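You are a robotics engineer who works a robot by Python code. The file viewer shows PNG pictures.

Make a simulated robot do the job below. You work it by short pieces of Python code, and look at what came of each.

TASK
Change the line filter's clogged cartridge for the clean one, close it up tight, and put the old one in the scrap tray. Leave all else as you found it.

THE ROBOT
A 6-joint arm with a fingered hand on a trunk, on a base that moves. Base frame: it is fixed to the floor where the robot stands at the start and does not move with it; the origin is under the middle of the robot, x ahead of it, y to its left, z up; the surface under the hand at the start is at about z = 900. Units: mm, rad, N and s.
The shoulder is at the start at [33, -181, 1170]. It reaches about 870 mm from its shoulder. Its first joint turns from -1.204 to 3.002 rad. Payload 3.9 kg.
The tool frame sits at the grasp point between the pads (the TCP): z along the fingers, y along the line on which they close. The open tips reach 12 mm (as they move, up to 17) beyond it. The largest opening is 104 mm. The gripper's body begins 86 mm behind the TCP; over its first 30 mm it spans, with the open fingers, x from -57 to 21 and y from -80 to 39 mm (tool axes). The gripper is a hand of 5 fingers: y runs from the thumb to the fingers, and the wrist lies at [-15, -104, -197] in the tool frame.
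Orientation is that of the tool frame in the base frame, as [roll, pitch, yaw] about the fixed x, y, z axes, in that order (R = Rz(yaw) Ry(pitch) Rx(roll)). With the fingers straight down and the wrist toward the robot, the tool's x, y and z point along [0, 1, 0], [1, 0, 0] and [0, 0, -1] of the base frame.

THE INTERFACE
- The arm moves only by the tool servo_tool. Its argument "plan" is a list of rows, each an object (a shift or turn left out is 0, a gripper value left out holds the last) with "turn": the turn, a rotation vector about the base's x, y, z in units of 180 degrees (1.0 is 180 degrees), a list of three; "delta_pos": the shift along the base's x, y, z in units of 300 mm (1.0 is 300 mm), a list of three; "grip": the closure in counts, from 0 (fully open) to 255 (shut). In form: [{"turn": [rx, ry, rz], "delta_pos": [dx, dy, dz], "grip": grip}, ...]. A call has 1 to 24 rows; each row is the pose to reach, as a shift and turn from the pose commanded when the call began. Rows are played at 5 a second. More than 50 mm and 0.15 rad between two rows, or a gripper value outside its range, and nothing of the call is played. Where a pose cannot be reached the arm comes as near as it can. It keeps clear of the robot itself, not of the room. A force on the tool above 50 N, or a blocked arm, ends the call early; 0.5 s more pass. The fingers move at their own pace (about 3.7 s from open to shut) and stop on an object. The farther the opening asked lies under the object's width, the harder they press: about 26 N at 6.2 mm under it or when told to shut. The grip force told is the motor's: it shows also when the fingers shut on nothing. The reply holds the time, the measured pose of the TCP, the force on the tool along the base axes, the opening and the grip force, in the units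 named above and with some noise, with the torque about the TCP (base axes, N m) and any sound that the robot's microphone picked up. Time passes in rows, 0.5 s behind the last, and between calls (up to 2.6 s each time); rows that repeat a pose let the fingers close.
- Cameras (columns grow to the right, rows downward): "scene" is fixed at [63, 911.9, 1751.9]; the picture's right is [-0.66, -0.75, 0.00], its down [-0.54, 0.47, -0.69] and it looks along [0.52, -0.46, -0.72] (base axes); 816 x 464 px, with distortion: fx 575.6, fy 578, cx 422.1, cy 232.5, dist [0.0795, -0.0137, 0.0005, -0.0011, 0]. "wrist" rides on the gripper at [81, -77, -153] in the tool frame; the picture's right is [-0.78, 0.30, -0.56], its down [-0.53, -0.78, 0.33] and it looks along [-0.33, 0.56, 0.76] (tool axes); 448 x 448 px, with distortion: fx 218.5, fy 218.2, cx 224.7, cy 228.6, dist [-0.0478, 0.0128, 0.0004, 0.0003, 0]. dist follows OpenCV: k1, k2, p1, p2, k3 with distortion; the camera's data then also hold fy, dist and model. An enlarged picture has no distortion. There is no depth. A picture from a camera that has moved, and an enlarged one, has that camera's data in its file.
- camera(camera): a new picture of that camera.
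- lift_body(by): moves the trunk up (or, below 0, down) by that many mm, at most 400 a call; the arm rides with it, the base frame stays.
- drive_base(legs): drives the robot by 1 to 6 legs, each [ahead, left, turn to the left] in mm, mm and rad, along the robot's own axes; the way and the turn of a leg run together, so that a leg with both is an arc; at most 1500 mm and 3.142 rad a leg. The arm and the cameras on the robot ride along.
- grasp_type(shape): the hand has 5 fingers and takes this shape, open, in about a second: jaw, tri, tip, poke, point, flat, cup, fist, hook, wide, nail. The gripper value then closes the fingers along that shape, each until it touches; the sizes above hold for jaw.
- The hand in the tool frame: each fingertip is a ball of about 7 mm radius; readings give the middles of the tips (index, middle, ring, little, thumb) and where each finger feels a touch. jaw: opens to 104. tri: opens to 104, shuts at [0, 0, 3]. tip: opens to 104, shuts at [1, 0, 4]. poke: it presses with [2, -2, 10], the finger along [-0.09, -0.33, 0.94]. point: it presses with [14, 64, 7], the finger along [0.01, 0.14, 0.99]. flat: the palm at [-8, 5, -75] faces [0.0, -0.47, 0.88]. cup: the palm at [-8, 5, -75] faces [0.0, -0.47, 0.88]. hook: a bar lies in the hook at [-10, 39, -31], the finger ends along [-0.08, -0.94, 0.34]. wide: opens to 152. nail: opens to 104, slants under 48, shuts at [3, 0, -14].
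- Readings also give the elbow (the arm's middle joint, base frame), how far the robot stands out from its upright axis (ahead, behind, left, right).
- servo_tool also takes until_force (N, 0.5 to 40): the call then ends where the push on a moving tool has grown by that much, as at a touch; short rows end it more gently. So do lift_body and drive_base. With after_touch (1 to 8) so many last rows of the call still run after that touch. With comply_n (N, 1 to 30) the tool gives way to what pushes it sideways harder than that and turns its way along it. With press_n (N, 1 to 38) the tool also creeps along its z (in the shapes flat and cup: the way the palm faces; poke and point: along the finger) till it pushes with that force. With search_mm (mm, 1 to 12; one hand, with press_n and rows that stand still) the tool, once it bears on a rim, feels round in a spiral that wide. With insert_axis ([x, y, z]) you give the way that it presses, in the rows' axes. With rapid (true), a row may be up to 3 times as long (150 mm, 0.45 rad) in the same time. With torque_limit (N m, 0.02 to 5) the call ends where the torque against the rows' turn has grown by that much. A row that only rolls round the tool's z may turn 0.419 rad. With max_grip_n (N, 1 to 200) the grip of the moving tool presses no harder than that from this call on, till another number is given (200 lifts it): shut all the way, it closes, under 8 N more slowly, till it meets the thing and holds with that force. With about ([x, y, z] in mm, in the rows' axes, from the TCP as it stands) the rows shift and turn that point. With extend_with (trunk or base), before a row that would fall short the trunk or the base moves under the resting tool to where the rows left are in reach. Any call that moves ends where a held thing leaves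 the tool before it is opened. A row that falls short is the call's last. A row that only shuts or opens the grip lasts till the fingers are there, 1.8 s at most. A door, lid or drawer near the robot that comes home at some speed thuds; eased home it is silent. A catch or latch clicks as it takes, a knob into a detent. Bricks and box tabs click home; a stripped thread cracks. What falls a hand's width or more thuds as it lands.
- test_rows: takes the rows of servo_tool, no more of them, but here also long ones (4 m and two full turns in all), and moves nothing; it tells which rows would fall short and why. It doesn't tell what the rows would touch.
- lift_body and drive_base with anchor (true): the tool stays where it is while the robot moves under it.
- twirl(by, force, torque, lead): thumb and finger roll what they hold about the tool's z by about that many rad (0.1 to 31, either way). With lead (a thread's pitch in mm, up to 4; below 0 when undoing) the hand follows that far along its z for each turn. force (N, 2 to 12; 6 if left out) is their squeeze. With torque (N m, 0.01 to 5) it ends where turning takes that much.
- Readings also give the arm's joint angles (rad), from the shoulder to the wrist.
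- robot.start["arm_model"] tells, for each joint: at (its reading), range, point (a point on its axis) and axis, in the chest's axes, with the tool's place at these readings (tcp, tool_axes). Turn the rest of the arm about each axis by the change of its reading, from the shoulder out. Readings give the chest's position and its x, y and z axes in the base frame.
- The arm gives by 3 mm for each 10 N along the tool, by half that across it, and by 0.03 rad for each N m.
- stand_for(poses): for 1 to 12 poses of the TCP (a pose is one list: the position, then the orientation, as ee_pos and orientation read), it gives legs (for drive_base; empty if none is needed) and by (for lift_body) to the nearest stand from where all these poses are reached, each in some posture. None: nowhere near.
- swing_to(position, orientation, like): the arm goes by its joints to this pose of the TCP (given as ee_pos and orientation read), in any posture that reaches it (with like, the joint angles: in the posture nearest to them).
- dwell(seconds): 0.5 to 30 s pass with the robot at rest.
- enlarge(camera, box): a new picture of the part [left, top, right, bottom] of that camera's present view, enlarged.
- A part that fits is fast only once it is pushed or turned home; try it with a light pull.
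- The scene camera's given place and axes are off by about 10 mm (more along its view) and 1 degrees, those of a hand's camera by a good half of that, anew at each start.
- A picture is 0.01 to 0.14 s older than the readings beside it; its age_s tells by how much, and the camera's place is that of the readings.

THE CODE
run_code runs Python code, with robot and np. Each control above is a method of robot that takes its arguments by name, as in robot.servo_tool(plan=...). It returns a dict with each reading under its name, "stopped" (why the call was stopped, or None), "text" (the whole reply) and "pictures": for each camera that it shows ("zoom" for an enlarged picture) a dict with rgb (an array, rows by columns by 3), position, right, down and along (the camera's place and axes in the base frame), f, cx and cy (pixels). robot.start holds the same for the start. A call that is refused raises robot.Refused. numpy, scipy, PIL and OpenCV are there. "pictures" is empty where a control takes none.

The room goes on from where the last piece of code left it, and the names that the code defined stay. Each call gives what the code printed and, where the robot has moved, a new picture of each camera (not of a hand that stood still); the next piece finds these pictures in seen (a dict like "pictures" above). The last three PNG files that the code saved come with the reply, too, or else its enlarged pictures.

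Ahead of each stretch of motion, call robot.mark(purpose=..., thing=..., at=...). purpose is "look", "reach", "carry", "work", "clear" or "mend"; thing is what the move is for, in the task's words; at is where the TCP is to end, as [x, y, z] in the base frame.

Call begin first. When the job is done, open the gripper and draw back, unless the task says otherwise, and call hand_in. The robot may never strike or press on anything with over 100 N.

Request:
begin()

```text
The code runs in /workdir/runs/start0.
time: 0.0
ee_pos: [608.5, 50.8, 1197.7]
orientation: [-3.139, 0.001, 1.564]
ft_force: [-0.1, -0.8, -0.4]
torque: [0.01, -0.01, 0.01]
width: 103.5
grasp_force: 0.1
shape: jaw
fingertips: [[5.7, 57.8, 2.8], [-11.1, 59.1, 3.7], [-27.5, 59.0, -0.2], [-43.1, 56.9, -18.8], [0.0, -58.4, 2.1]]
joint angles: [1.492, -0.353, 0.0, 1.239, 2.857, 2.016, -3.012]
elbow: [342.5, -70.3, 1148.5]
trunk travel left (down, up): [-277.0, 180.0]
robot x, y, heading: [-1.7, -1.3, -0.002]
stands out: [685.0, 284.0, 284.0, 284.0]
chest position: [-4.3, -0.1, 1172.4]
chest axes: [[0.9961, 0.0001, -0.0884], [0.0, 1.0, 0.0008], [0.0884, -0.0008, 0.9961]]
at 0 s; pictures: scene, wrist
```

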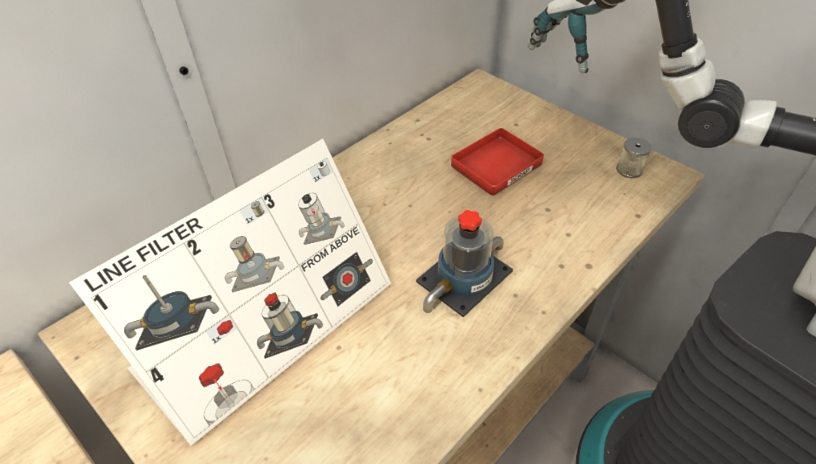

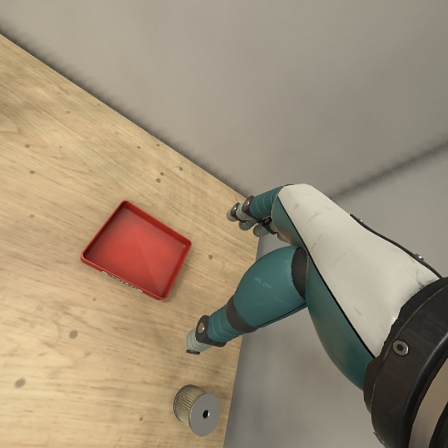

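```python
from PIL import Image
import json
def save(p,name): Image.fromarray(np.asarray(p['rgb']).astype(np.uint8)).save(name)
Z={}
for n,b in dict(card=[60,130,400,450],filt=[405,195,525,325],cart=[600,125,670,190]).items():
    r=robot.enlarge(camera='scene',box=b); Z[n]=r['pictures']['zoom']; save(Z[n],n+'.png')
    print({k:v for k,v in Z[n].items() if k!='rgb'}, Z[n]['rgb'].shape)
print(robot.start.keys()); print(robot.start['arm_model'])
print({c:{k:v for k,v in p.items() if k!='rgb'} for c,p in robot.start['pictures'].items()})
```

```text
{'position': array([  63. ,  911.9, 1751.9]), 'right': array([-0.6602, -0.7511,  0.    ]), 'down': array([-0.5401,  0.4747, -0.6949]), 'along': array([ 0.5219, -0.4588, -0.7191]), 'f': 836.1, 'cx': 593.5, 'cy': 147.8, 'age_s': 0.124} (459, 816, 3)
{'position': array([  63. ,  911.9, 1751.9]), 'right': array([-0.6602, -0.7511,  0.    ]), 'down': array([-0.5401,  0.4747, -0.6949]), 'along': array([ 0.5219, -0.4588, -0.7191]), 'f': 2044.5, 'cx': 255.8, 'cy': 132.6, 'age_s': 0.124} (459, 816, 3)
{'position': array([  63. ,  911.9, 1751.9]), 'right': array([-0.6602, -0.7511,  0.    ]), 'down': array([-0.5401,  0.4747, -0.6949]), 'along': array([ 0.5219, -0.4588, -0.7191]), 'f': 4106.9, 'cx': -1094.7, 'cy': 757.3, 'age_s': 0.124} (459, 816, 3)
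dict_keys(['stopped', 'text', 'time', 'ee_pos', 'orientation', 'ft_force', 'torque', 'width', 'grasp_force', 'shape', 'fingertips', 'joint angles', 'elbow', 'trunk travel left (down, up)', 'robot x, y, heading', 'stands out', 'chest position', 'chest axes', 'pictures', 'arm_model'])
{'at': [1.49226, -0.35203, 0.0, 1.23918, 2.8571, 2.01516, -3.01191], 'range': [[-1.15192, 2.96706], [-0.40143, 2.56563], [0.0, 0.0], [0.03491, 2.51327], [-2.86234, 2.86234], [-2.00713, 2.00713], [-3.00197, 3.00197]], 'point': [[37.1, -110.7, 1.0], [37.1, -180.4, 1.0], [130.0, -146.2, -6.1], [349.2, -66.3, 7.1], [411.4, -45.6, 84.6], [483.5, 38.9, 268.8], [520.4, 38.7, 228.0]], 'axis': [[-0.0001, -1.0, 0.0008], [-0.076, -0.0008, -0.9971], [0.0, 0.0, 0.0], [0.3437, -0.9387, -0.0255], [0.3766, 0.1129, 0.9195], [-0.0885, 0.9924, -0.0856], [0.6707, -0.0042, -0.7417]], 'slides': [False, False, False, False, False, False, False], 'tcp': [605.3, 53.2, 81.6], 'tool_axes': [[0.0076, 1.0, 0.0012], [0.996, -0.0076, 0.0893], [0.0893, 0.0005, -0.996]]}
{'scene': {'position': array([  63. ,  911.9, 1751.9]), 'right': array([-0.6602, -0.7511,  0.    ]), 'down': array([-0.5401,  0.4747, -0.6949]), 'along': array([ 0.5219, -0.4588, -0.7191]), 'f': 575.6, 'cx': 422.1, 'cy': 232.5, 'fy': 578.0, 'dist': array([ 0.0795, -0.0137,  0.0005, -0.0011,  0.    ]), 'model': 'radial', 'age_s': 0.124}, 'wrist': {'position': array([ 532.4,  134.4, 1350.5]), 'right': array([ 0.2898, -0.7804,  0.554 ]), 'down': array([-0.7813, -0.5273, -0.3339]), 'along': array([ 0.5528, -0.3361, -0.7626]), 'f': 218.5, 'cx': 224.7, 'cy': 228.6, 'fy': 218.2, 'dist': array([-0.0478,  0.0128,  0.0004,  0.0003,  0.    ]), 'model': 'radial', 'age_s': 0.109}}
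at 0 s; pictures: card.png, filt.png, cart.png
```

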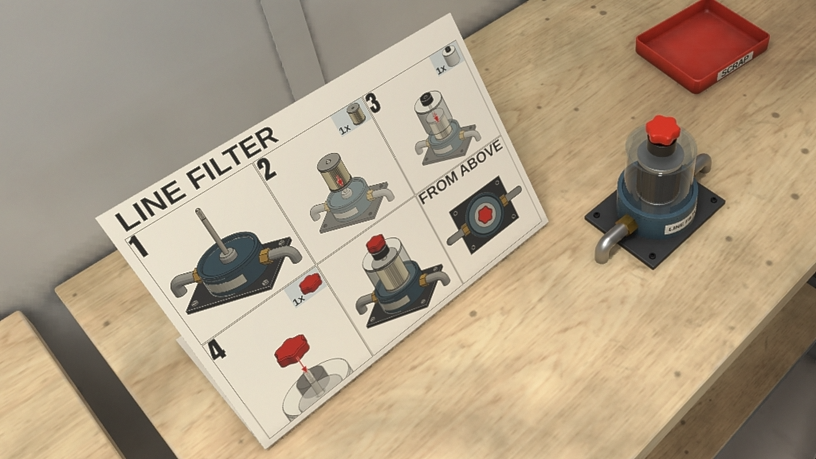

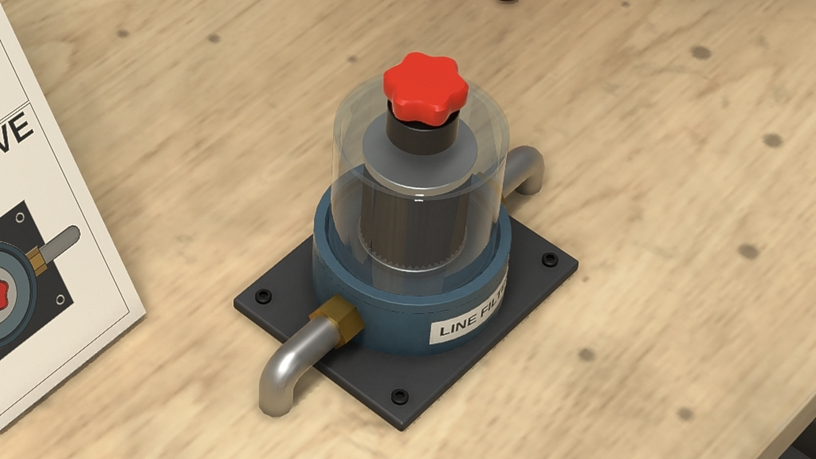

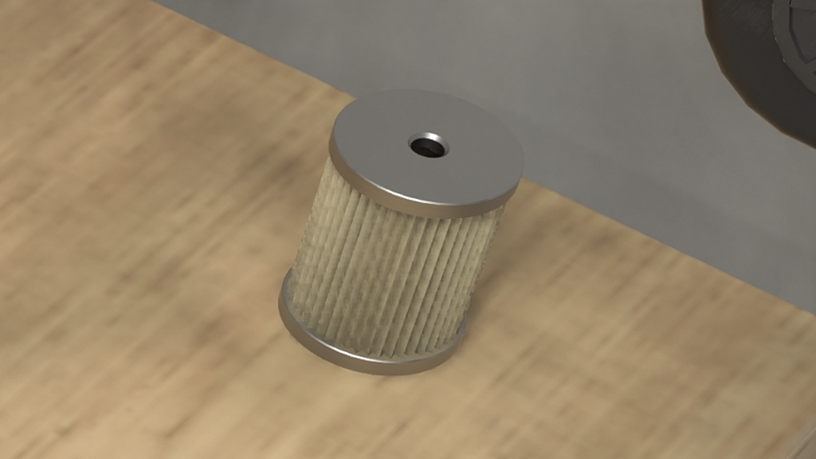

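```python
for n,b in dict(c1=[90,255,240,365],c2=[200,150,380,310],c3=[145,285,330,440]).items():
    r=robot.enlarge(camera='scene',box=b); Z[n]=r['pictures']['zoom']; save(Z[n],n+'.png')
```

```text
at 0 s; pictures: c1.png, c2.png, c3.png
```

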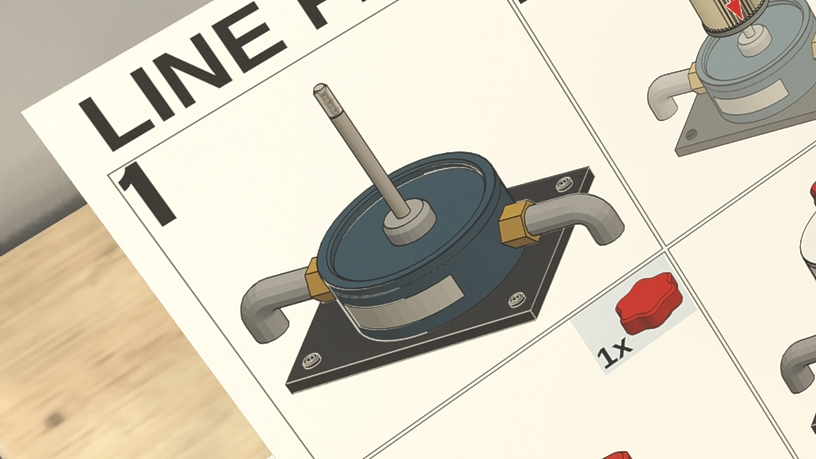

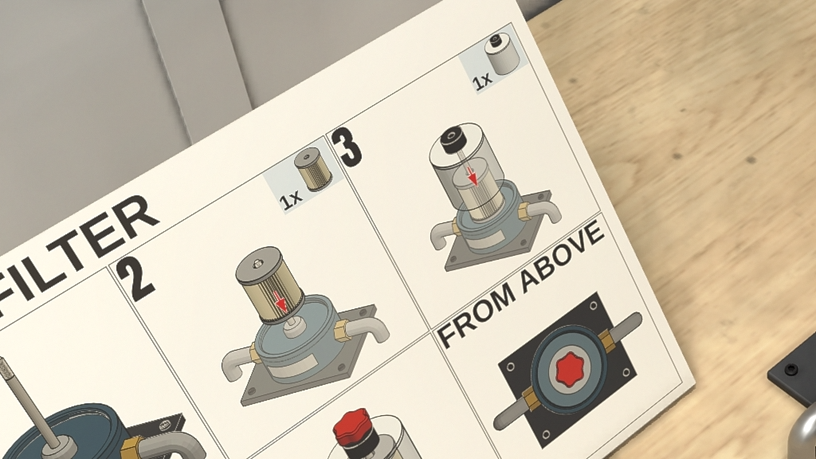

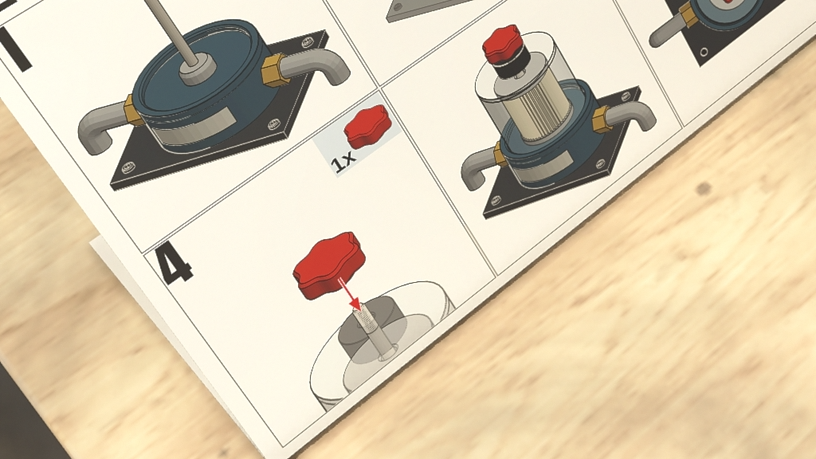

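```python
import cv2
from scipy.spatial.transform import Rotation as Rot
from scipy.optimize import least_squares
np.set_printoptions(precision=3,suppress=True,linewidth=160)
def camR(p):
    M=np.array([p['right'],p['down'],p['along']],float).T
    u,s,vt=np.linalg.svd(M); return u@vt
def Kof(p): return np.array([[p['f'],0,p['cx']],[0,p.get('fy',p['f']),p['cy']],[0,0,1.]])
def ray(p,uv):
    d=np.array(p.get('dist',np.zeros(5)),float)
    n=cv2.undistortPoints(np.array([[uv]],float),Kof(p),d)[0,0]
    v=camR(p)@np.array([n[0],n[1],1]); return np.array(p['position'],float),v/np.linalg.norm(v)
def onz(p,uv,z):
    o,v=ray(p,uv); return o+v*(z-o[2])/v[2]
def proj(p,P):
    P=np.atleast_2d(np.array(P,float)); c=(P-p['position'])@camR(p)
    uv,_=cv2.projectPoints(c,np.zeros(3),np.zeros(3),Kof(p),np.array(p.get('dist',np.zeros(5)),float)); return uv[:,0]
def tri(*obs):
    A=np.zeros((3,3));b=np.zeros(3);rs=[ray(p,uv) for p,uv in obs]
    for o,v in rs:
        M=np.eye(3)-np.outer(v,v);A+=M;b+=M@o
    P=np.linalg.solve(A,b); return P,[np.linalg.norm(np.cross(P-o,v)) for o,v in rs]
S0=robot.start['pictures']['scene'];W0=robot.start['pictures']['wrist']
print('cart top',tri((Z['cart'],(428,145)),(W0,(206,413.5))))
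for a,b in [((451,159),(125,201)),((502,129),(191,242)),((543,154),(163,300)),((492,187),(81,258))]:
    print(tri((S0,a),(W0,b)))
for uv in [(234,300),(402,424),(578,262)]: print(onz(Z['filt'],uv,906))
for z in range(1000,1060,10): print(onz(Z['filt'],(426,82),z))
for uv in [(478,69),(703,177),(40,334),(435,463),(390,285),(192,443)]: print(uv,onz(S0,uv,900))
for n,(c,b) in dict(wc=('wrist',[160,375,235,448]),wt=('wrist',[70,190,200,310]),st=('scene',[440,120,555,200])).items():
    r=robot.enlarge(camera=c,box=b); Z[n]=r['pictures']['zoom']; save(Z[n],n+'.png')
```

```text
cart top (array([ 492.081,  -80.208, 1007.77 ]), [np.float64(11.65115315169772), np.float64(11.651153151697622)])
(array([778.038, 180.028, 920.628]), [np.float64(15.64289357724062), np.float64(15.642893577240503)])
(array([770.827,  19.319, 931.588]), [np.float64(15.971080588854617), np.float64(15.97108058885493)])
(array([630.041,  33.857, 953.984]), [np.float64(18.894655491916676), np.float64(18.89465549191681)])
(array([638.753, 184.391, 934.323]), [np.float64(19.627054548594362), np.float64(19.62705454859459)])
[591.413 462.877 906.   ]
[474.233 451.964 906.   ]
[488.349 305.4   906.   ]
[ 577.557  340.852 1000.   ]
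[ 570.713  348.447 1010.   ]
[ 563.87   356.041 1020.   ]
[ 557.027  363.636 1030.   ]
[ 550.183  371.231 1040.   ]
[ 543.34   378.826 1050.   ]
(478, 69) [1055.181 -169.426  900.   ]
(703, 177) [ 396.828 -214.901  900.   ]
(40, 334) [ 932.087 1017.359  900.   ]
(435, 463) [315.698 664.267 900.   ]
(390, 285) [618.155 504.659 900.   ]
(192, 443) [580.854 915.17  900.   ]
at 0 s; pictures: wc.png, wt.png, st.png
```

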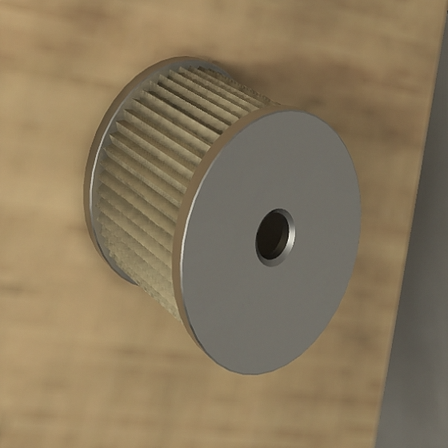

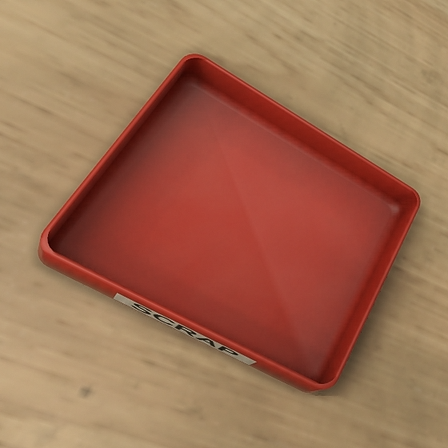

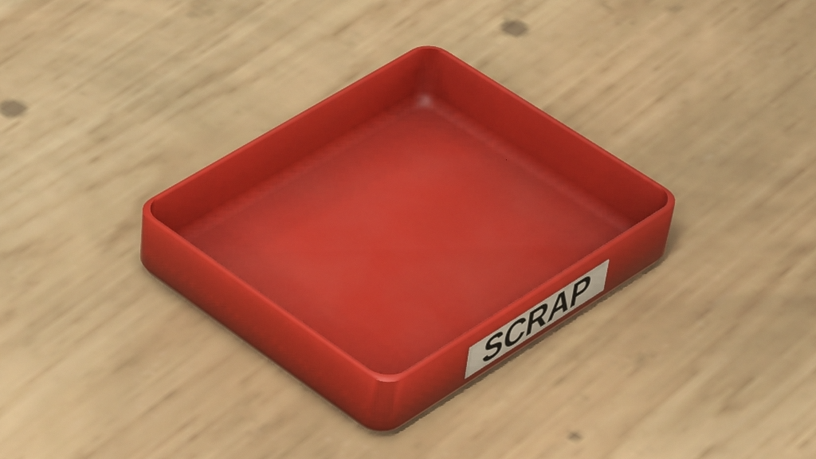

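```python
AM=robot.start['arm_model']; q0=np.array(AM['at']); QR=np.array(AM['range'])
def fk(q,st):
    R=np.eye(3);t=np.zeros(3);pts=[]
    for i in range(7):
        a=np.array(AM['axis'][i]);p=np.array(AM['point'][i]); pts.append(R@p+t)
        if np.linalg.norm(a)<.5: continue
        Ri=Rot.from_rotvec(a/np.linalg.norm(a)*(q[i]-q0[i])).as_matrix()
        t=t+R@(p-Ri@p);R=R@Ri
    C=np.array(st['chest axes']).T;c=np.array(st['chest position'])
    return C@(R@np.array(AM['tcp'])+t)+c, C@R@np.array(AM['tool_axes']).T,[C@p+c for p in pts]
st=robot.start
print(fk(q0,st))
def Rdown(psi): # psi: heading of tool y in base
    return Rot.from_euler('xyz',[np.pi,0,np.pi/2+psi]).as_matrix()
print(Rdown(0))
def ik(P,R,qi,st):
    idx=[0,1,3,4,5,6]
    def f(x):
        q=np.zeros(7);q[idx]=x;p,r,_=fk(q,st)
        return np.r_[(p-P)/300,Rot.from_matrix(r@R.T).as_rotvec()]
    s=least_squares(f,np.array(qi)[idx]);q=np.zeros(7);q[idx]=s.x;return q,round(float(np.linalg.norm(s.fun)),3)
for P in [[545,380,1040],[545,380,1150],[545,380,980],[480,-130,940],[700,100,950],[480,200,910]]:
    for psi in [-0.4,0,0.4,0.8,1.2]:
        q,e=ik(np.array(P),Rdown(psi),q0,st); print(P,psi,q,e,'OK' if np.all((q>=QR[:,0]-1e-6)&(q<=QR[:,1]+1e-6)) else 'lim',fk(q,st)[2][3].round())
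```

```text
(array([ 605.853,   53.095, 1200.216]), array([[ 0.008,  1.   ,  0.001],
       [ 1.   , -0.008,  0.001],
       [ 0.001,  0.001, -1.   ]]), [array([  32.744, -110.797, 1170.028]), array([  32.744, -180.497, 1169.972]), array([ 124.654, -146.282, 1154.715]), array([ 344.166,  -66.371, 1148.55 ]), array([ 412.974,  -45.727, 1220.266]), array([ 501.076,   38.633, 1397.441]), array([ 534.226,   38.47 , 1353.538])])
[[ 0.  1.  0.]
 [ 1. -0. -0.]
 [ 0.  0. -1.]]
[545, 380, 1040] -0.4 [ 1.626 -0.885  0.     0.335  2.516  1.537 -1.971] 0.202 lim [ 243.   76. 1193.]
[545, 380, 1040] 0 [ 1.64  -0.844  0.     0.306  2.663  1.354 -2.327] 0.111 lim [ 253.   67. 1196.]
[545, 380, 1040] 0.4 [ 1.654 -0.782  0.     0.256  2.9    1.192 -2.745] 0.057 lim [ 268.   53. 1199.]
[545, 380, 1040] 0.8 [ 1.659 -0.716  0.     0.192  3.2    1.093 -3.232] 0.051 lim [ 282.   37. 1200.]
[545, 380, 1040] 1.2 [ 1.656 -0.664  0.     0.13   3.489  1.095 -3.733] 0.094 lim [ 294.   23. 1200.]
[545, 380, 1150] -0.4 [ 1.888 -0.842  0.     0.301  2.713  1.632 -2.015] 0.255 lim [ 241.   66. 1250.]
[545, 380, 1150] 0 [ 1.897 -0.802  0.     0.268  2.86   1.453 -2.36 ] 0.166 lim [ 249.   57. 1254.]
[545, 380, 1150] 0.4 [ 1.9   -0.746  0.     0.219  3.079  1.298 -2.758] 0.113 lim [ 262.   44. 1257.]
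[545, 380, 1150] 0.8 [ 1.89  -0.688  0.     0.16   3.346  1.203 -3.211] 0.106 lim [ 275.   30. 1258.]
[545, 380, 1150] 1.2 [ 1.874 -0.642  0.     0.105  3.606  1.201 -3.678] 0.147 lim [ 285.   18. 1256.]
[545, 380, 980] -0.4 [ 1.479 -0.896  0.     0.35   2.405  1.466 -1.944] 0.192 lim [ 242.   78. 1163.]
[545, 380, 980] 0 [ 1.493 -0.855  0.     0.323  2.55   1.281 -2.307] 0.101 lim [ 252.   69. 1164.]
[545, 380, 980] 0.4 [ 1.513 -0.791  0.     0.275  2.799  1.116 -2.739] 0.046 lim [ 267.   55. 1166.]
[545, 380, 980] 0.8 [ 1.526 -0.721  0.     0.208  3.12   1.015 -3.248] 0.041 lim [ 283.   38. 1167.]
[545, 380, 980] 1.2 [ 1.532 -0.666  0.     0.143  3.43   1.023 -3.771] 0.085 lim [ 295.   24. 1167.]
[480, -130, 940] -0.4 [ 0.52  -0.114  0.     2.249  2.749  2.038 -3.021] 0.0 lim [ 198. -143.  884.]
[480, -130, 940] 0 [ 0.553  0.141  0.     2.172  3.294  1.986 -3.055] 0.0 lim [ 207. -227.  891.]
[480, -130, 940] 0.4 [ 0.58   0.289  0.     2.043  3.692  1.869 -3.252] 0.0 lim [ 210. -275.  905.]
[480, -130, 940] 0.8 [ 0.624  0.339  0.     1.879  3.963  1.835 -3.582] 0.0 lim [ 218. -290.  917.]
[480, -130, 940] 1.2 [ 0.697  0.318  0.     1.694  4.117  1.925 -3.954] 0.0 lim [ 238. -284.  930.]
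[700, 100, 950] -0.4 [ 1.511 -0.417  0.     0.295  2.613  1.282 -2.307] 0.0 lim [ 337.  -46. 1156.]
[700, 100, 950] 0 [ 1.254 -0.368  0.     0.749  2.814  1.315 -2.866] 0.0 OK [ 329.  -62. 1076.]
[700, 100, 950] 0.4 [ 1.263 -0.29   0.     0.694  3.132  1.247 -3.309] 0.0 lim [ 337.  -86. 1076.]
[700, 100, 950] 0.8 [ 1.446 -0.223  0.     0.281  3.474  1.115 -3.802] 0.0 lim [ 355. -107. 1132.]
[700, 100, 950] 1.2 [ 1.523 -0.19   0.     0.083  3.7    1.158 -4.283] 0.082 lim [ 359. -118. 1156.]
[480, 200, 910] -0.4 [ 0.226 -1.307  0.     1.573  1.572  1.118 -2.701] 0.0 lim [  74.  139. 1089.]
[480, 200, 910] 0 [ 0.081 -1.351  0.     1.73   1.902  0.963 -3.331] 0.0 lim [  62.  143. 1098.]
[480, 200, 910] 0.4 [ 0.255 -1.086  0.     1.762  2.367  1.279 -3.723] 0.0 lim [  88.  112. 1023.]
[480, 200, 910] 0.8 [ 0.455 -0.819  0.     1.678  2.774  1.567 -3.918] 0.0 lim [142.  61. 970.]
[480, 200, 910] 1.2 [-0.707 -2.258  0.     1.701  1.953  0.805 -5.22 ] 0.0 lim [ 203.   75. 1296.]
at 0 s; pictures: none, as the robot has not moved
```

```python
def fake(x,y,h,dz):
    Rz=Rot.from_euler('z',h).as_matrix()
    return {'chest position':Rz@np.array(robot.start['chest position'])+[x,y,dz],'chest axes':(Rz@np.array(robot.start['chest axes']).T).T}
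def marg(q):
    i=[0,1,3,4,5,6];return np.minimum(q-QR[:,0],QR[:,1]-q)[i].min()
T=dict(knob=[545,380,1040],hi=[545,380,1160],old=[545,380,990],new=[480,-130,940],newhi=[480,-130,1020],tray=[700,100,950],park=[480,200,910],park2=[600,230,980])
for (y,h,dz) in [(450,0,0),(450,0,100),(450,0,170),(550,0,100),(350,0,100),(400,0.3,100)]:
    s=fake(-40,y,h,dz);print('---',y,h,dz)
    for n,P in T.items():
        out=[]
        for psi in np.arange(-1.6,0.81,0.2):
            q,e=ik(np.array(P),Rdown(psi),[0.7,0.1,0,1.5,2.5,1.6,-2.5],s)
            out.append('%5.2f'%marg(q) if e<.002 else '  x  ')
        print('%6s'%n,' '.join(out))
print(np.arange(-1.6,0.81,0.2))
```

```text
--- 450 0 0
  knob -0.30 -0.21 -0.13 -0.06 -0.03 -0.01 -0.01 -0.08 -0.16 -0.36 -0.54 -0.70 -0.83
    hi -0.42 -0.35 -0.29 -0.24 -0.21 -0.20 -0.19 -0.18 -0.18 -0.38 -0.56 -0.71 -0.84
   old -0.23 -0.14 -0.05 -0.02  0.01  0.06  0.03 -0.07 -0.16 -0.36 -0.54 -0.69 -0.82
   new -0.25 -0.40 -0.56 -0.73 -0.90 -1.06 -1.22 -1.36 -1.46 -1.49 -1.46 -1.56   x  
 newhi -0.16 -0.33 -0.50 -0.68 -0.85 -1.01 -1.16 -1.27 -1.35 -1.36 -1.32 -1.50   x  
  tray   x     x     x     x   -0.02 -0.18 -0.33 -0.49 -0.63   x     x     x     x  
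  park -0.24 -0.18 -0.12 -0.07 -0.08 -0.29 -0.49 -0.68 -0.85 -1.01 -1.14 -1.26 -1.34
 park2 -0.09 -0.04  0.02  0.07  0.12 -0.05 -0.23 -0.40 -0.57 -0.72 -0.85 -0.96 -1.03
--- 450 0 100
  knob -0.16 -0.06 -0.02 -0.01  0.01  0.07  0.07 -0.05 -0.16 -0.36 -0.53 -0.68 -0.81
    hi -0.32 -0.24 -0.16 -0.10 -0.06 -0.05 -0.04 -0.08 -0.16 -0.37 -0.55 -0.70 -0.83
   old -0.08  0.01 -0.01  0.00  0.03  0.08  0.11 -0.03 -0.17 -0.36 -0.53 -0.68 -0.81
   new -0.26 -0.40 -0.54 -0.69 -0.86 -1.03 -1.21 -1.38 -1.50 -1.55 -1.52   x     x  
 newhi -0.26 -0.41 -0.57 -0.73 -0.90 -1.06 -1.23 -1.37 -1.47 -1.51 -1.48 -1.59   x  
  tray   x     x     x     x     x   -0.16 -0.34 -0.52   x     x     x     x     x  
  park -0.05  0.03  0.11  0.11 -0.06 -0.24 -0.42 -0.59 -0.77 -0.93 -1.08 -1.21 -1.30
 park2  0.06  0.12  0.19  0.23  0.10 -0.06 -0.23 -0.40 -0.57 -0.72 -0.86 -0.97 -1.08
--- 450 0 170
  knob -0.05  0.01  0.00  0.01  0.04  0.08  0.13 -0.02 -0.17 -0.36 -0.53 -0.68 -0.83
    hi -0.23 -0.14 -0.05 -0.02  0.01  0.06  0.03 -0.07 -0.16 -0.36 -0.54 -0.69 -0.82
   old  0.04  0.04  0.03  0.03  0.06  0.11  0.16  0.01 -0.18 -0.36 -0.53 -0.69 -0.89
   new -0.22 -0.34 -0.48 -0.63 -0.79 -0.99 -1.19 -1.38 -1.52 -1.57 -1.71   x     x  
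 newhi -0.26 -0.40 -0.54 -0.70 -0.86 -1.04 -1.22 -1.38 -1.50 -1.55 -1.52 -1.77   x  
  tray   x     x     x     x     x     x     x     x     x     x     x     x     x  
  park  0.11  0.20  0.24  0.11 -0.03 -0.19 -0.36 -0.54 -0.72 -0.89 -1.05 -1.18 -1.27
 park2  0.21  0.27  0.32  0.22  0.10 -0.05 -0.22 -0.39 -0.56 -0.72 -0.87 -0.98 -1.18
--- 550 0 100
  knob -0.17 -0.09 -0.03  0.03  0.07  0.09 -0.11 -0.31 -0.50 -0.67 -0.82 -0.94 -1.04
    hi -0.32 -0.25 -0.20 -0.17 -0.15 -0.13 -0.09 -0.30 -0.50 -0.67 -0.82 -0.94 -1.04
   old -0.10 -0.01  0.06  0.12  0.18  0.07 -0.12 -0.31 -0.49 -0.66 -0.81 -0.94 -1.04
   new -0.16 -0.35 -0.52 -0.70 -3.21 -1.08 -1.23   x     x     x     x     x     x  
 newhi -0.18 -0.35 -0.53 -0.70 -2.81 -1.03 -1.16 -1.21   x     x     x     x     x  
  tray   x     x     x     x     x     x     x     x     x     x     x     x     x  
  park -0.01  0.03 -0.09 -0.24 -0.39 -0.55 -0.71 -0.88 -1.05 -1.21 -1.35 -1.44 -1.49
 park2  0.13  0.19  0.14  0.01 -0.14 -0.30 -0.46 -0.63 -0.78 -0.93 -1.04 -1.12 -1.28
--- 350 0 100
  knob -0.14 -0.15 -0.18 -0.21 -0.21 -0.20 -0.16 -0.10 -0.19 -0.32 -0.45 -0.58 -0.74
    hi -0.30 -0.24 -0.17 -0.19 -0.20 -0.18 -0.14 -0.08 -0.18 -0.27 -0.38 -0.49 -0.63
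   old -0.09 -0.13 -0.17 -0.19 -0.19 -0.18 -0.14 -0.08 -0.17 -0.32 -0.47 -0.62 -0.78
   new -0.17 -0.29 -0.42 -0.57 -0.72 -0.88 -1.04 -1.22 -1.39 -1.51 -1.59 -1.60 -1.56
 newhi -0.16 -0.31 -0.46 -0.62 -0.78 -0.95 -1.11 -1.27 -1.42 -1.52 -1.58 -1.59 -1.55
  tray   x     x     x     x    0.11 -0.04 -0.20 -0.37 -0.54 -0.70   x     x     x  
  park -0.01  0.09  0.15  0.18  0.24  0.14 -0.05 -0.25 -0.44 -0.62 -0.79 -0.93 -1.04
 park2  0.06  0.11  0.18  0.20  0.23  0.19  0.03 -0.15 -0.32 -0.49 -0.64 -0.77 -0.94
--- 400 0.3 100
  knob -0.35 -0.26 -0.18 -0.11 -0.06 -0.02  0.01 -0.11 -0.32 -0.52 -0.70 -0.86 -0.99
    hi -0.47 -0.39 -0.32 -0.27 -0.25 -0.24 -0.23 -0.20 -0.31 -0.52 -0.71 -0.87 -1.00
   old -0.28 -0.19 -0.10 -0.02  0.04  0.09  0.09 -0.11 -0.31 -0.50 -0.68 -0.84 -0.98
   new -0.98 -1.43   x     x     x     x     x     x     x     x     x     x   -3.31
 newhi -1.26   x     x     x     x     x     x     x     x     x     x     x     x  
  tray   x    0.15  0.02 -0.10 -0.25 -0.40 -0.56 -0.73 -0.90 -1.05 -1.16 -1.23   x  
  park -0.29 -0.21 -0.11 -0.18 -0.33 -0.47 -0.62 -0.77 -0.92 -1.08 -1.27 -1.46 -1.62
 park2 -0.17 -0.10 -0.03  0.03 -0.11 -0.27 -0.44 -0.61 -0.77 -0.93 -1.09 -1.22 -1.32
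[-1.6 -1.4 -1.2 -1.  -0.8 -0.6 -0.4 -0.2 -0.   0.2  0.4  0.6  0.8]
at 0 s; pictures: none, as the robot has not moved
```

```python
QB=[0.7,0.1,0,1.5,0,-1.6,0]
for (y,h,dz) in [(450,0,0),(450,0,100),(450,0,170),(500,0,120),(520,-0.2,120),(450,-0.1,120)]:
    s=fake(-30,y,h,dz);print('---',y,h,dz)
    for n,P in T.items():
        out=[]
        for psi in np.arange(-1.2,1.21,0.2):
            q,e=ik(np.array(P),Rdown(psi),QB,s)
            out.append('%5.2f'%marg(q) if e<.002 else '  x  ')
        print('%6s'%n,' '.join(out))
print(np.arange(-1.2,1.21,0.2))
def pose(P,psi): return [float(x) for x in P]+[np.pi,0,np.pi/2+psi]
print(robot.stand_for(poses=[pose(T['knob'],0),pose(T['hi'],0),pose(T['old'],0),pose(T['new'],-0.5),pose(T['tray'],-0.2),pose(T['park'],0)])['text'])
print(robot.test_rows(plan=[{'delta_pos':[0,-0.3,-0.2]},{'delta_pos':[-0.2,-0.6,-0.4]}])['text'])
```

```text
--- 450 0 0
  knob -0.16 -0.17 -0.18 -0.18 -0.17 -0.13 -0.09 -0.03  0.02 -0.03 -0.08 -0.11 -0.15
    hi -0.17 -0.12 -0.12 -0.12 -0.10 -0.07 -0.08 -0.12 -0.16 -0.19 -0.21 -0.23 -0.24
   old -0.16 -0.18 -0.19 -0.19 -0.18 -0.14 -0.10 -0.04  0.02  0.06  0.01 -0.04 -0.08
   new  0.29  0.36  0.45  0.55  0.64  0.55  0.23 -0.23  0.48  0.35  0.23   x     x  
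 newhi  0.15  0.20  0.27  0.36  0.56  0.52  0.43  0.01  0.30  0.18  0.10   x     x  
  tray   x    0.24  0.48  0.51  0.55  0.58  0.62  0.57   x     x     x     x     x  
  park  0.11  0.17  0.19  0.20  0.19  0.17  0.16  0.17  0.20  0.21  0.20  0.15  0.07
 park2  0.16  0.20  0.21  0.24  0.27  0.26  0.25  0.23  0.21  0.18  0.15  0.11  0.06
--- 450 0 100
  knob -0.16 -0.18 -0.19 -0.19 -0.17 -0.14 -0.10 -0.04  0.02  0.09  0.11  0.05  0.00
    hi -0.15 -0.17 -0.18 -0.17 -0.16 -0.13 -0.08 -0.03 -0.02 -0.07 -0.11 -0.14 -0.17
   old -0.15 -0.17 -0.18 -0.17 -0.16 -0.13 -0.09 -0.03  0.03  0.10  0.16  0.16  0.10
   new  0.51  0.59  0.68  0.77  0.84  0.88  0.86  0.78  0.66  0.52   x     x     x  
 newhi  0.33  0.41  0.50  0.60  0.69  0.74  0.07 -0.33 -0.53  0.38  0.27   x     x  
  tray   x     x    0.27  0.47  0.54  0.57  0.52   x     x     x     x     x     x  
  park  0.19  0.21  0.23  0.28  0.34  0.41  0.47  0.47  0.46  0.44  0.40  0.33  0.23
 park2  0.19  0.20  0.22  0.24  0.28  0.33  0.38  0.44  0.42  0.38  0.34  0.28  0.22
--- 450 0 170
  knob -0.14 -0.16 -0.17 -0.17 -0.15 -0.12 -0.08 -0.02  0.04  0.10  0.16  0.20  0.14
    hi -0.16 -0.18 -0.19 -0.19 -0.18 -0.14 -0.10 -0.04  0.02  0.06  0.01 -0.04 -0.08
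   old -0.12 -0.13 -0.14 -0.14 -0.12 -0.09 -0.05  0.00  0.06  0.12  0.18  0.22  0.25
   new  0.69  0.77  0.85  0.93  0.98  1.00  0.97  0.88  0.76   x     x     x     x  
 newhi  0.48  0.56  0.66  0.75  0.83  0.86  0.85  0.77  0.65  0.50   x     x     x  
  tray   x     x     x     x     x     x     x     x     x     x     x     x     x  
  park  0.21  0.23  0.25  0.29  0.35  0.41  0.48  0.55  0.62  0.61  0.54  0.46  0.36
 park2  0.21  0.21  0.23  0.26  0.29  0.33  0.38  0.44  0.48  0.53  0.49  0.43  0.37
--- 500 0 120
  knob -0.07 -0.08 -0.08 -0.07 -0.04 -0.00  0.05  0.11  0.18  0.17  0.12  0.08  0.03
    hi -0.06 -0.07 -0.08 -0.06 -0.04  0.00  0.05  0.01 -0.04 -0.07 -0.10 -0.13 -0.16
   old -0.06 -0.07 -0.07 -0.05 -0.03  0.01  0.06  0.12  0.19  0.25  0.24  0.18  0.12
   new  0.67  0.75  0.82  0.89  0.93  0.92  0.87  0.75   x     x     x     x     x  
 newhi  0.49  0.56  0.64  0.72  0.77 -0.10 -0.45  0.62  0.51   x     x     x     x  
  tray   x     x     x     x     x     x     x     x     x     x     x     x     x  
  park  0.34  0.36  0.40  0.45  0.52  0.56  0.58  0.59  0.59  0.56  0.50  0.41  0.30
 park2  0.29  0.31  0.33  0.37  0.41  0.46  0.51  0.51  0.49  0.45  0.39  0.33  0.27
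--- 520 -0.2 120
  knob -0.22 -0.23 -0.24 -0.23 -0.21 -0.18 -0.13 -0.07 -0.01  0.05  0.10  0.12  0.07
    hi -0.22 -0.23 -0.24 -0.23 -0.21 -0.17 -0.12 -0.07 -0.01  0.02 -0.03 -0.06 -0.10
   old -0.20 -0.21 -0.22 -0.21 -0.19 -0.16 -0.11 -0.06  0.00  0.06  0.11  0.15  0.16
   new  0.68  0.77  0.82  0.82  0.77  0.63   x     x     x     x     x     x     x  
 newhi  0.65  0.68  0.70  0.72  0.72  0.71  0.61   x     x     x     x     x     x  
  tray   x     x     x     x     x     x     x     x     x     x     x     x     x  
  park  0.15  0.17  0.20  0.24  0.29  0.35  0.42  0.48  0.49  0.43  0.36  0.28  0.19
 park2  0.13  0.14  0.15  0.18  0.21  0.25  0.30  0.34  0.38  0.42  0.44  0.45   x  
--- 450 -0.1 120
  knob -0.25 -0.27 -0.28 -0.28 -0.27 -0.25 -0.21 -0.15 -0.09 -0.03  0.03  0.08  0.07
    hi -0.25 -0.27 -0.28 -0.28 -0.27 -0.24 -0.20 -0.15 -0.09 -0.03 -0.03 -0.07 -0.11
   old -0.23 -0.25 -0.26 -0.26 -0.25 -0.23 -0.19 -0.13 -0.07 -0.01  0.04  0.09  0.13
   new  0.60  0.66  0.71  0.76  0.80  0.81  0.78  0.72  0.63  0.41   x     x     x  
 newhi  0.41  0.46  0.52  0.57  0.61  0.63  0.62  0.56  0.48  0.39   x     x     x  
  tray   x     x     x     x     x     x     x     x     x     x     x     x     x  
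  park  0.09  0.10  0.12  0.15  0.20  0.26  0.33  0.41  0.46  0.42  0.36  0.28  0.20
 park2  0.10  0.10  0.11  0.13  0.17  0.21  0.25  0.30  0.35  0.40  0.40  0.35  0.31
[-1.2 -1.  -0.8 -0.6 -0.4 -0.2 -0.   0.2  0.4  0.6  0.8  1.   1.2]
legs: [[-75.0, 75.0, 0.0], [0.0, 0.0, 0.524]]
by: 100.0
would fall short: row 1, 2 (row 1: joint 4, 5, 6 at its end (1 is at the shoulder); short by 104.0 mm and 0.0 rad; no clear posture reaches the last pose from here; it does with the base -71.0 mm ahead and 71.0 to the left; it does with the tool turned by [0.192, -0.192, 0.0] rad about the base axes; with extend_with the robot looks for a place from which the rows are in reach)
fingertips at the last pose, as now bent (base frame): [[605.0, -122.0, 1076.0], [606.0, -139.0, 1075.0], [606.0, -156.0, 1079.0], [604.0, -171.0, 1098.0], [488.0, -127.0, 1077.0]]
at 0 s; pictures: scene, wrist
```

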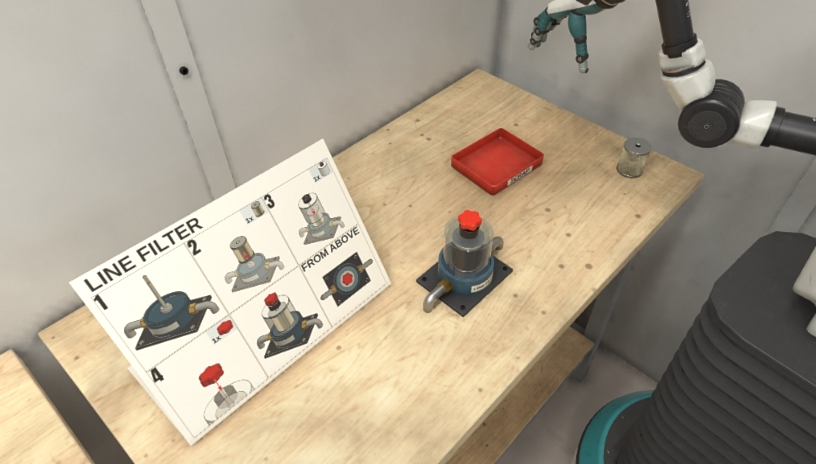

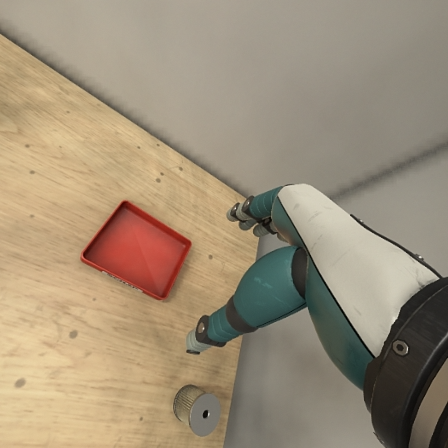

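```python
IDX=[0,1,3,4,5,6]
AX=np.array([np.array(AM['axis'][i])/np.linalg.norm(AM['axis'][i]) for i in IDX]);PT=np.array([AM['point'][i] for i in IDX]);Q0=q0[IDX];LO=QR[IDX,0];HI=QR[IDX,1]
TA=np.array(AM['tool_axes']).T;u,s_,vt=np.linalg.svd(TA);TA=u@vt
def bfk(Q):
    N=len(Q);R=np.tile(np.eye(3),(N,1,1));t=np.zeros((N,3));A=[];Pp=[]
    for i in range(6):
        a=AX[i];p=PT[i];A.append(R@a);Pp.append(R@p+t)
        K=np.array([[0,-a[2],a[1]],[a[2],0,-a[0]],[-a[1],a[0],0]]);th=(Q[:,i]-Q0[i])[:,None,None]
        Ri=np.eye(3)+np.sin(th)*K+(1-np.cos(th))*(K@K)
        t=t+np.einsum('nij,nj->ni',R,p-Ri@p);R=R@Ri
    return R@np.array(AM['tcp'])+t,R@TA,np.stack(A,1),np.stack(Pp,1)
def bik(P,R,Q,it=25):
    Q=Q.copy()
    for k in range(it):
        p,r,A,Pp=bfk(Q)
        e=np.c_[(P-p)/300,Rot.from_matrix(R@r.transpose(0,2,1)).as_rotvec()]
        J=np.concatenate([np.cross(A,p[:,None]-Pp)/300,A],2).transpose(0,2,1)
        d=np.linalg.solve(J.transpose(0,2,1)@J+1e-3*np.eye(6),np.einsum('nji,nj->ni',J,e)[...,None])[...,0]
        d*=np.minimum(1,0.3/(np.abs(d).max(1)+1e-9))[:,None];Q+=d
    return Q,np.linalg.norm(e,axis=1)
def tochest(P,R,s):
    C=np.array(s['chest axes']).T;c=np.array(s['chest position']);return (np.array(P)-c)@C,C.T@R
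PS=np.arange(-2.0,2.01,0.2);RS=np.array([Rdown(p) for p in PS])
G=dict(filt=[[545,380,985],[545,380,1160]],new=[[480,-130,940],[480,-130,1010]],tray=[[690,110,950],[690,110,1020]],park=[[470,200,908],[470,200,1050]])
def scan(s,fam):
    Ps=np.array([p for g in G.values() for p in g]);P=np.repeat(Ps,len(PS),0);R=np.tile(RS,(len(Ps),1,1))
    P,R=tochest(P,R,s);Q,e=bik(P,R,np.tile(fam,(len(P),1)))
    m=np.minimum(Q-LO,HI-Q);m[:,2]=np.minimum(m[:,2],(Q[:,2]-0.3));m=m.min(1);m[e>.003]=-9
    m[np.sign(Q[:,4])!=np.sign(fam[4])]=-9
    m=m.reshape(len(G),2,len(PS)).min(1);return m.max(1),PS[m.argmax(1)]
FA=np.array([0.7,0.1,1.5,2.5,1.6,-2.5]);FB=np.array([0.7,0.3,1.5,0,-1.6,0])
import time;t0=time.time()
for nm,fam in [('A',FA),('B',FB)]:
    res=[]
    for y in [0,100,200,300,400,500]:
      for x in [-20,-80]:
        for h in [-0.2,0,0.25,0.5,0.75,1.0]:
            for dz in [80,130,175]:
                m,p=scan(fake(x,y,h,dz),fam);res.append((m.min(),x,y,h,dz,m,p))
    res.sort(key=lambda r:-r[0]);print(nm,time.time()-t0)
    for r in res[:12]:print(r)
```

```text
A 5.412153482437134
(np.float64(-0.10376520466926165), -20, 400, 0, 130, array([-0.072, -0.104,  0.133, -0.074]), array([-0.4, -2. , -1. , -0.6]))
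(np.float64(-0.10379283576673037), -20, 400, 0, 175, array([-0.078, -0.104,  0.139,  0.043]), array([-0.4, -2. , -1. , -0.8]))
(np.float64(-0.12280828667204613), -20, 500, 0, 175, array([ 0.016, -0.067, -0.123, -0.099]), array([-0.4, -2. , -0.8, -1.2]))
(np.float64(-0.16321216144323936), -20, 500, 0, 130, array([-0.079, -0.067,  0.017, -0.163]), array([-0.4, -2. , -1. , -1. ]))
(np.float64(-0.1642107055914881), -80, 100, 0.25, 130, array([-0.03 , -0.164, -0.035, -0.038]), array([ 0.2, -1.2, -0.4, -0.2]))
(np.float64(-0.18274373893638085), -20, 400, 0, 80, array([-0.059, -0.135,  0.243, -0.183]), array([-0.4, -2. , -1.2, -0.6]))
(np.float64(-0.19300961539621975), -80, 200, 0.25, 175, array([ 0.04 , -0.193,  0.031,  0.198]), array([-0. , -1.8, -0.6, -0.4]))
(np.float64(-0.19676616568541228), -20, 100, 0.25, 175, array([-0.125, -0.163,  0.317, -0.197]), array([ 0.4, -1.2, -0.8, -0. ]))
(np.float64(-0.20100231441536387), -20, 300, 0, 80, array([-0.201, -0.196,  0.277, -0.096]), array([-0. , -1.6, -1. , -0.6]))
(np.float64(-0.21027456650332743), -20, 300, 0, 130, array([-0.21 , -0.134,  0.276, -0.017]), array([-0. , -1.6, -1. , -0.6]))
(np.float64(-0.21115361854684878), -80, 200, 0.25, 130, array([ 0.045, -0.211,  0.07 ,  0.087]), array([-0. , -1.6, -0.6, -0.4]))
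(np.float64(-0.2122615546414086), -80, 100, 0.25, 80, array([-0.031, -0.212,  0.091, -0.05 ]), array([ 0.2, -1. , -0.4, -0.2]))
B 10.660364866256714
(np.float64(0.32554050390570444), -80, 500, 0.5, 175, array([0.544, 0.404, 0.395, 0.326]), array([ 0.8, -1.8, -0.4,  2. ]))
(np.float64(0.2976371895616032), -80, 500, 0.5, 130, array([0.409, 0.298, 0.562, 0.35 ]), array([ 0.8, -2. , -0.4,  2. ]))
(np.float64(0.25020068108687776), -80, 100, 0.5, 175, array([0.251, 0.751, 0.596, 0.25 ]), array([1.6, 1.6, 0.4, 0.8]))
(np.float64(0.23245768772630226), -80, 200, 0.5, 175, array([0.232, 0.458, 0.723, 0.344]), array([0.8, 1.8, 0.4, 1.2]))
(np.float64(0.18419546694551547), -80, 400, 0.25, 175, array([0.184, 0.883, 0.235, 0.51 ]), array([ 0.2, -0.8, -0.2,  1. ]))
(np.float64(0.18286284402843322), -80, 200, 0.5, 130, array([0.183, 0.389, 0.619, 0.262]), array([0.6, 1.8, 0.4, 1.2]))
(np.float64(0.17453069107198704), -80, 400, 0.5, 175, array([0.175, 0.303, 0.681, 0.545]), array([ 1. , -2. , -0.2,  1.8]))
(np.float64(0.16700898874885572), -80, 300, 0.5, 175, array([0.167, 0.354, 0.76 , 0.576]), array([-0. ,  1.6,  0.2,  1.6]))
(np.float64(0.16527729110023226), -80, 100, 0.5, 130, array([0.262, 0.566, 0.642, 0.165]), array([1.6, 1.8, 0.4, 0.6]))
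(np.float64(0.1605118673344479), -80, 300, 0.25, 175, array([0.161, 0.977, 0.375, 0.282]), array([ 1. ,  0.6, -0. , -0. ]))
(np.float64(0.14230623499011985), -20, 100, 0.5, 175, array([0.149, 0.142, 0.599, 0.152]), array([ 1.6, -0.8,  0.4,  0.8]))
(np.float64(0.14069011680676002), -80, 200, 0.25, 175, array([0.141, 0.79 , 0.299, 0.204]), array([1.6, 0.8, 0.2, 0.8]))
at 0 s; pictures: none, as the robot has not moved
```

```python
def ortho(p,z=900,xr=(250,1100),yr=(-300,700),s=1.0):
    xs=np.arange(xr[1],xr[0],-s);ys=np.arange(yr[1],yr[0],-s)
    X,Y=np.meshgrid(xs,ys,indexing='ij');P=np.c_[X.ravel(),Y.ravel(),np.full(X.size,z)]
    c=(P-p['position'])@camR(p);n=c[:,:2]/c[:,2:];r2=(n**2).sum(1);d=np.array(p.get('dist',np.zeros(5)))
    k=1+d[0]*r2+d[1]*r2**2
    u=(n[:,0]*k+2*d[2]*n[:,0]*n[:,1]+d[3]*(r2+2*n[:,0]**2))*p['f']+p['cx'];v=(n[:,1]*k+d[2]*(r2+2*n[:,1]**2)+2*d[3]*n[:,0]*n[:,1])*p.get('fy',p['f'])+p['cy']
    u[(c[:,2]<=0)|(r2>2.5)]=-10
    return cv2.remap(np.asarray(p['rgb']).astype(np.uint8),u.reshape(X.shape).astype(np.float32),v.reshape(X.shape).astype(np.float32),cv2.INTER_CUBIC)
Image.fromarray(ortho(S0)).save('o1.png');Image.fromarray(ortho(W0)).save('o2.png')
r=robot.enlarge(camera='scene',box=[500,0,640,80]);Z['h0']=r['pictures']['zoom']
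def Rof(st): return Rot.from_euler('xyz',st['orientation']).as_matrix()
def tips(st): return np.array(st['fingertips'])@Rof(st).T+st['ee_pos']
im=np.ascontiguousarray(Z['h0']['rgb']).astype(np.uint8).copy()
for uv in proj(Z['h0'],tips(robot.start)): cv2.circle(im,tuple(int(round(x)) for x in uv),3,(255,0,0),-1);print(uv)
Image.fromarray(im).save('h0.png')
```

```text
[297.597 287.697]
[327.156 272.082]
[361.146 245.4  ]
[405.849 180.664]
[595.815 419.595]
at 0 s; pictures: o1.png, o2.png, h0.png
```

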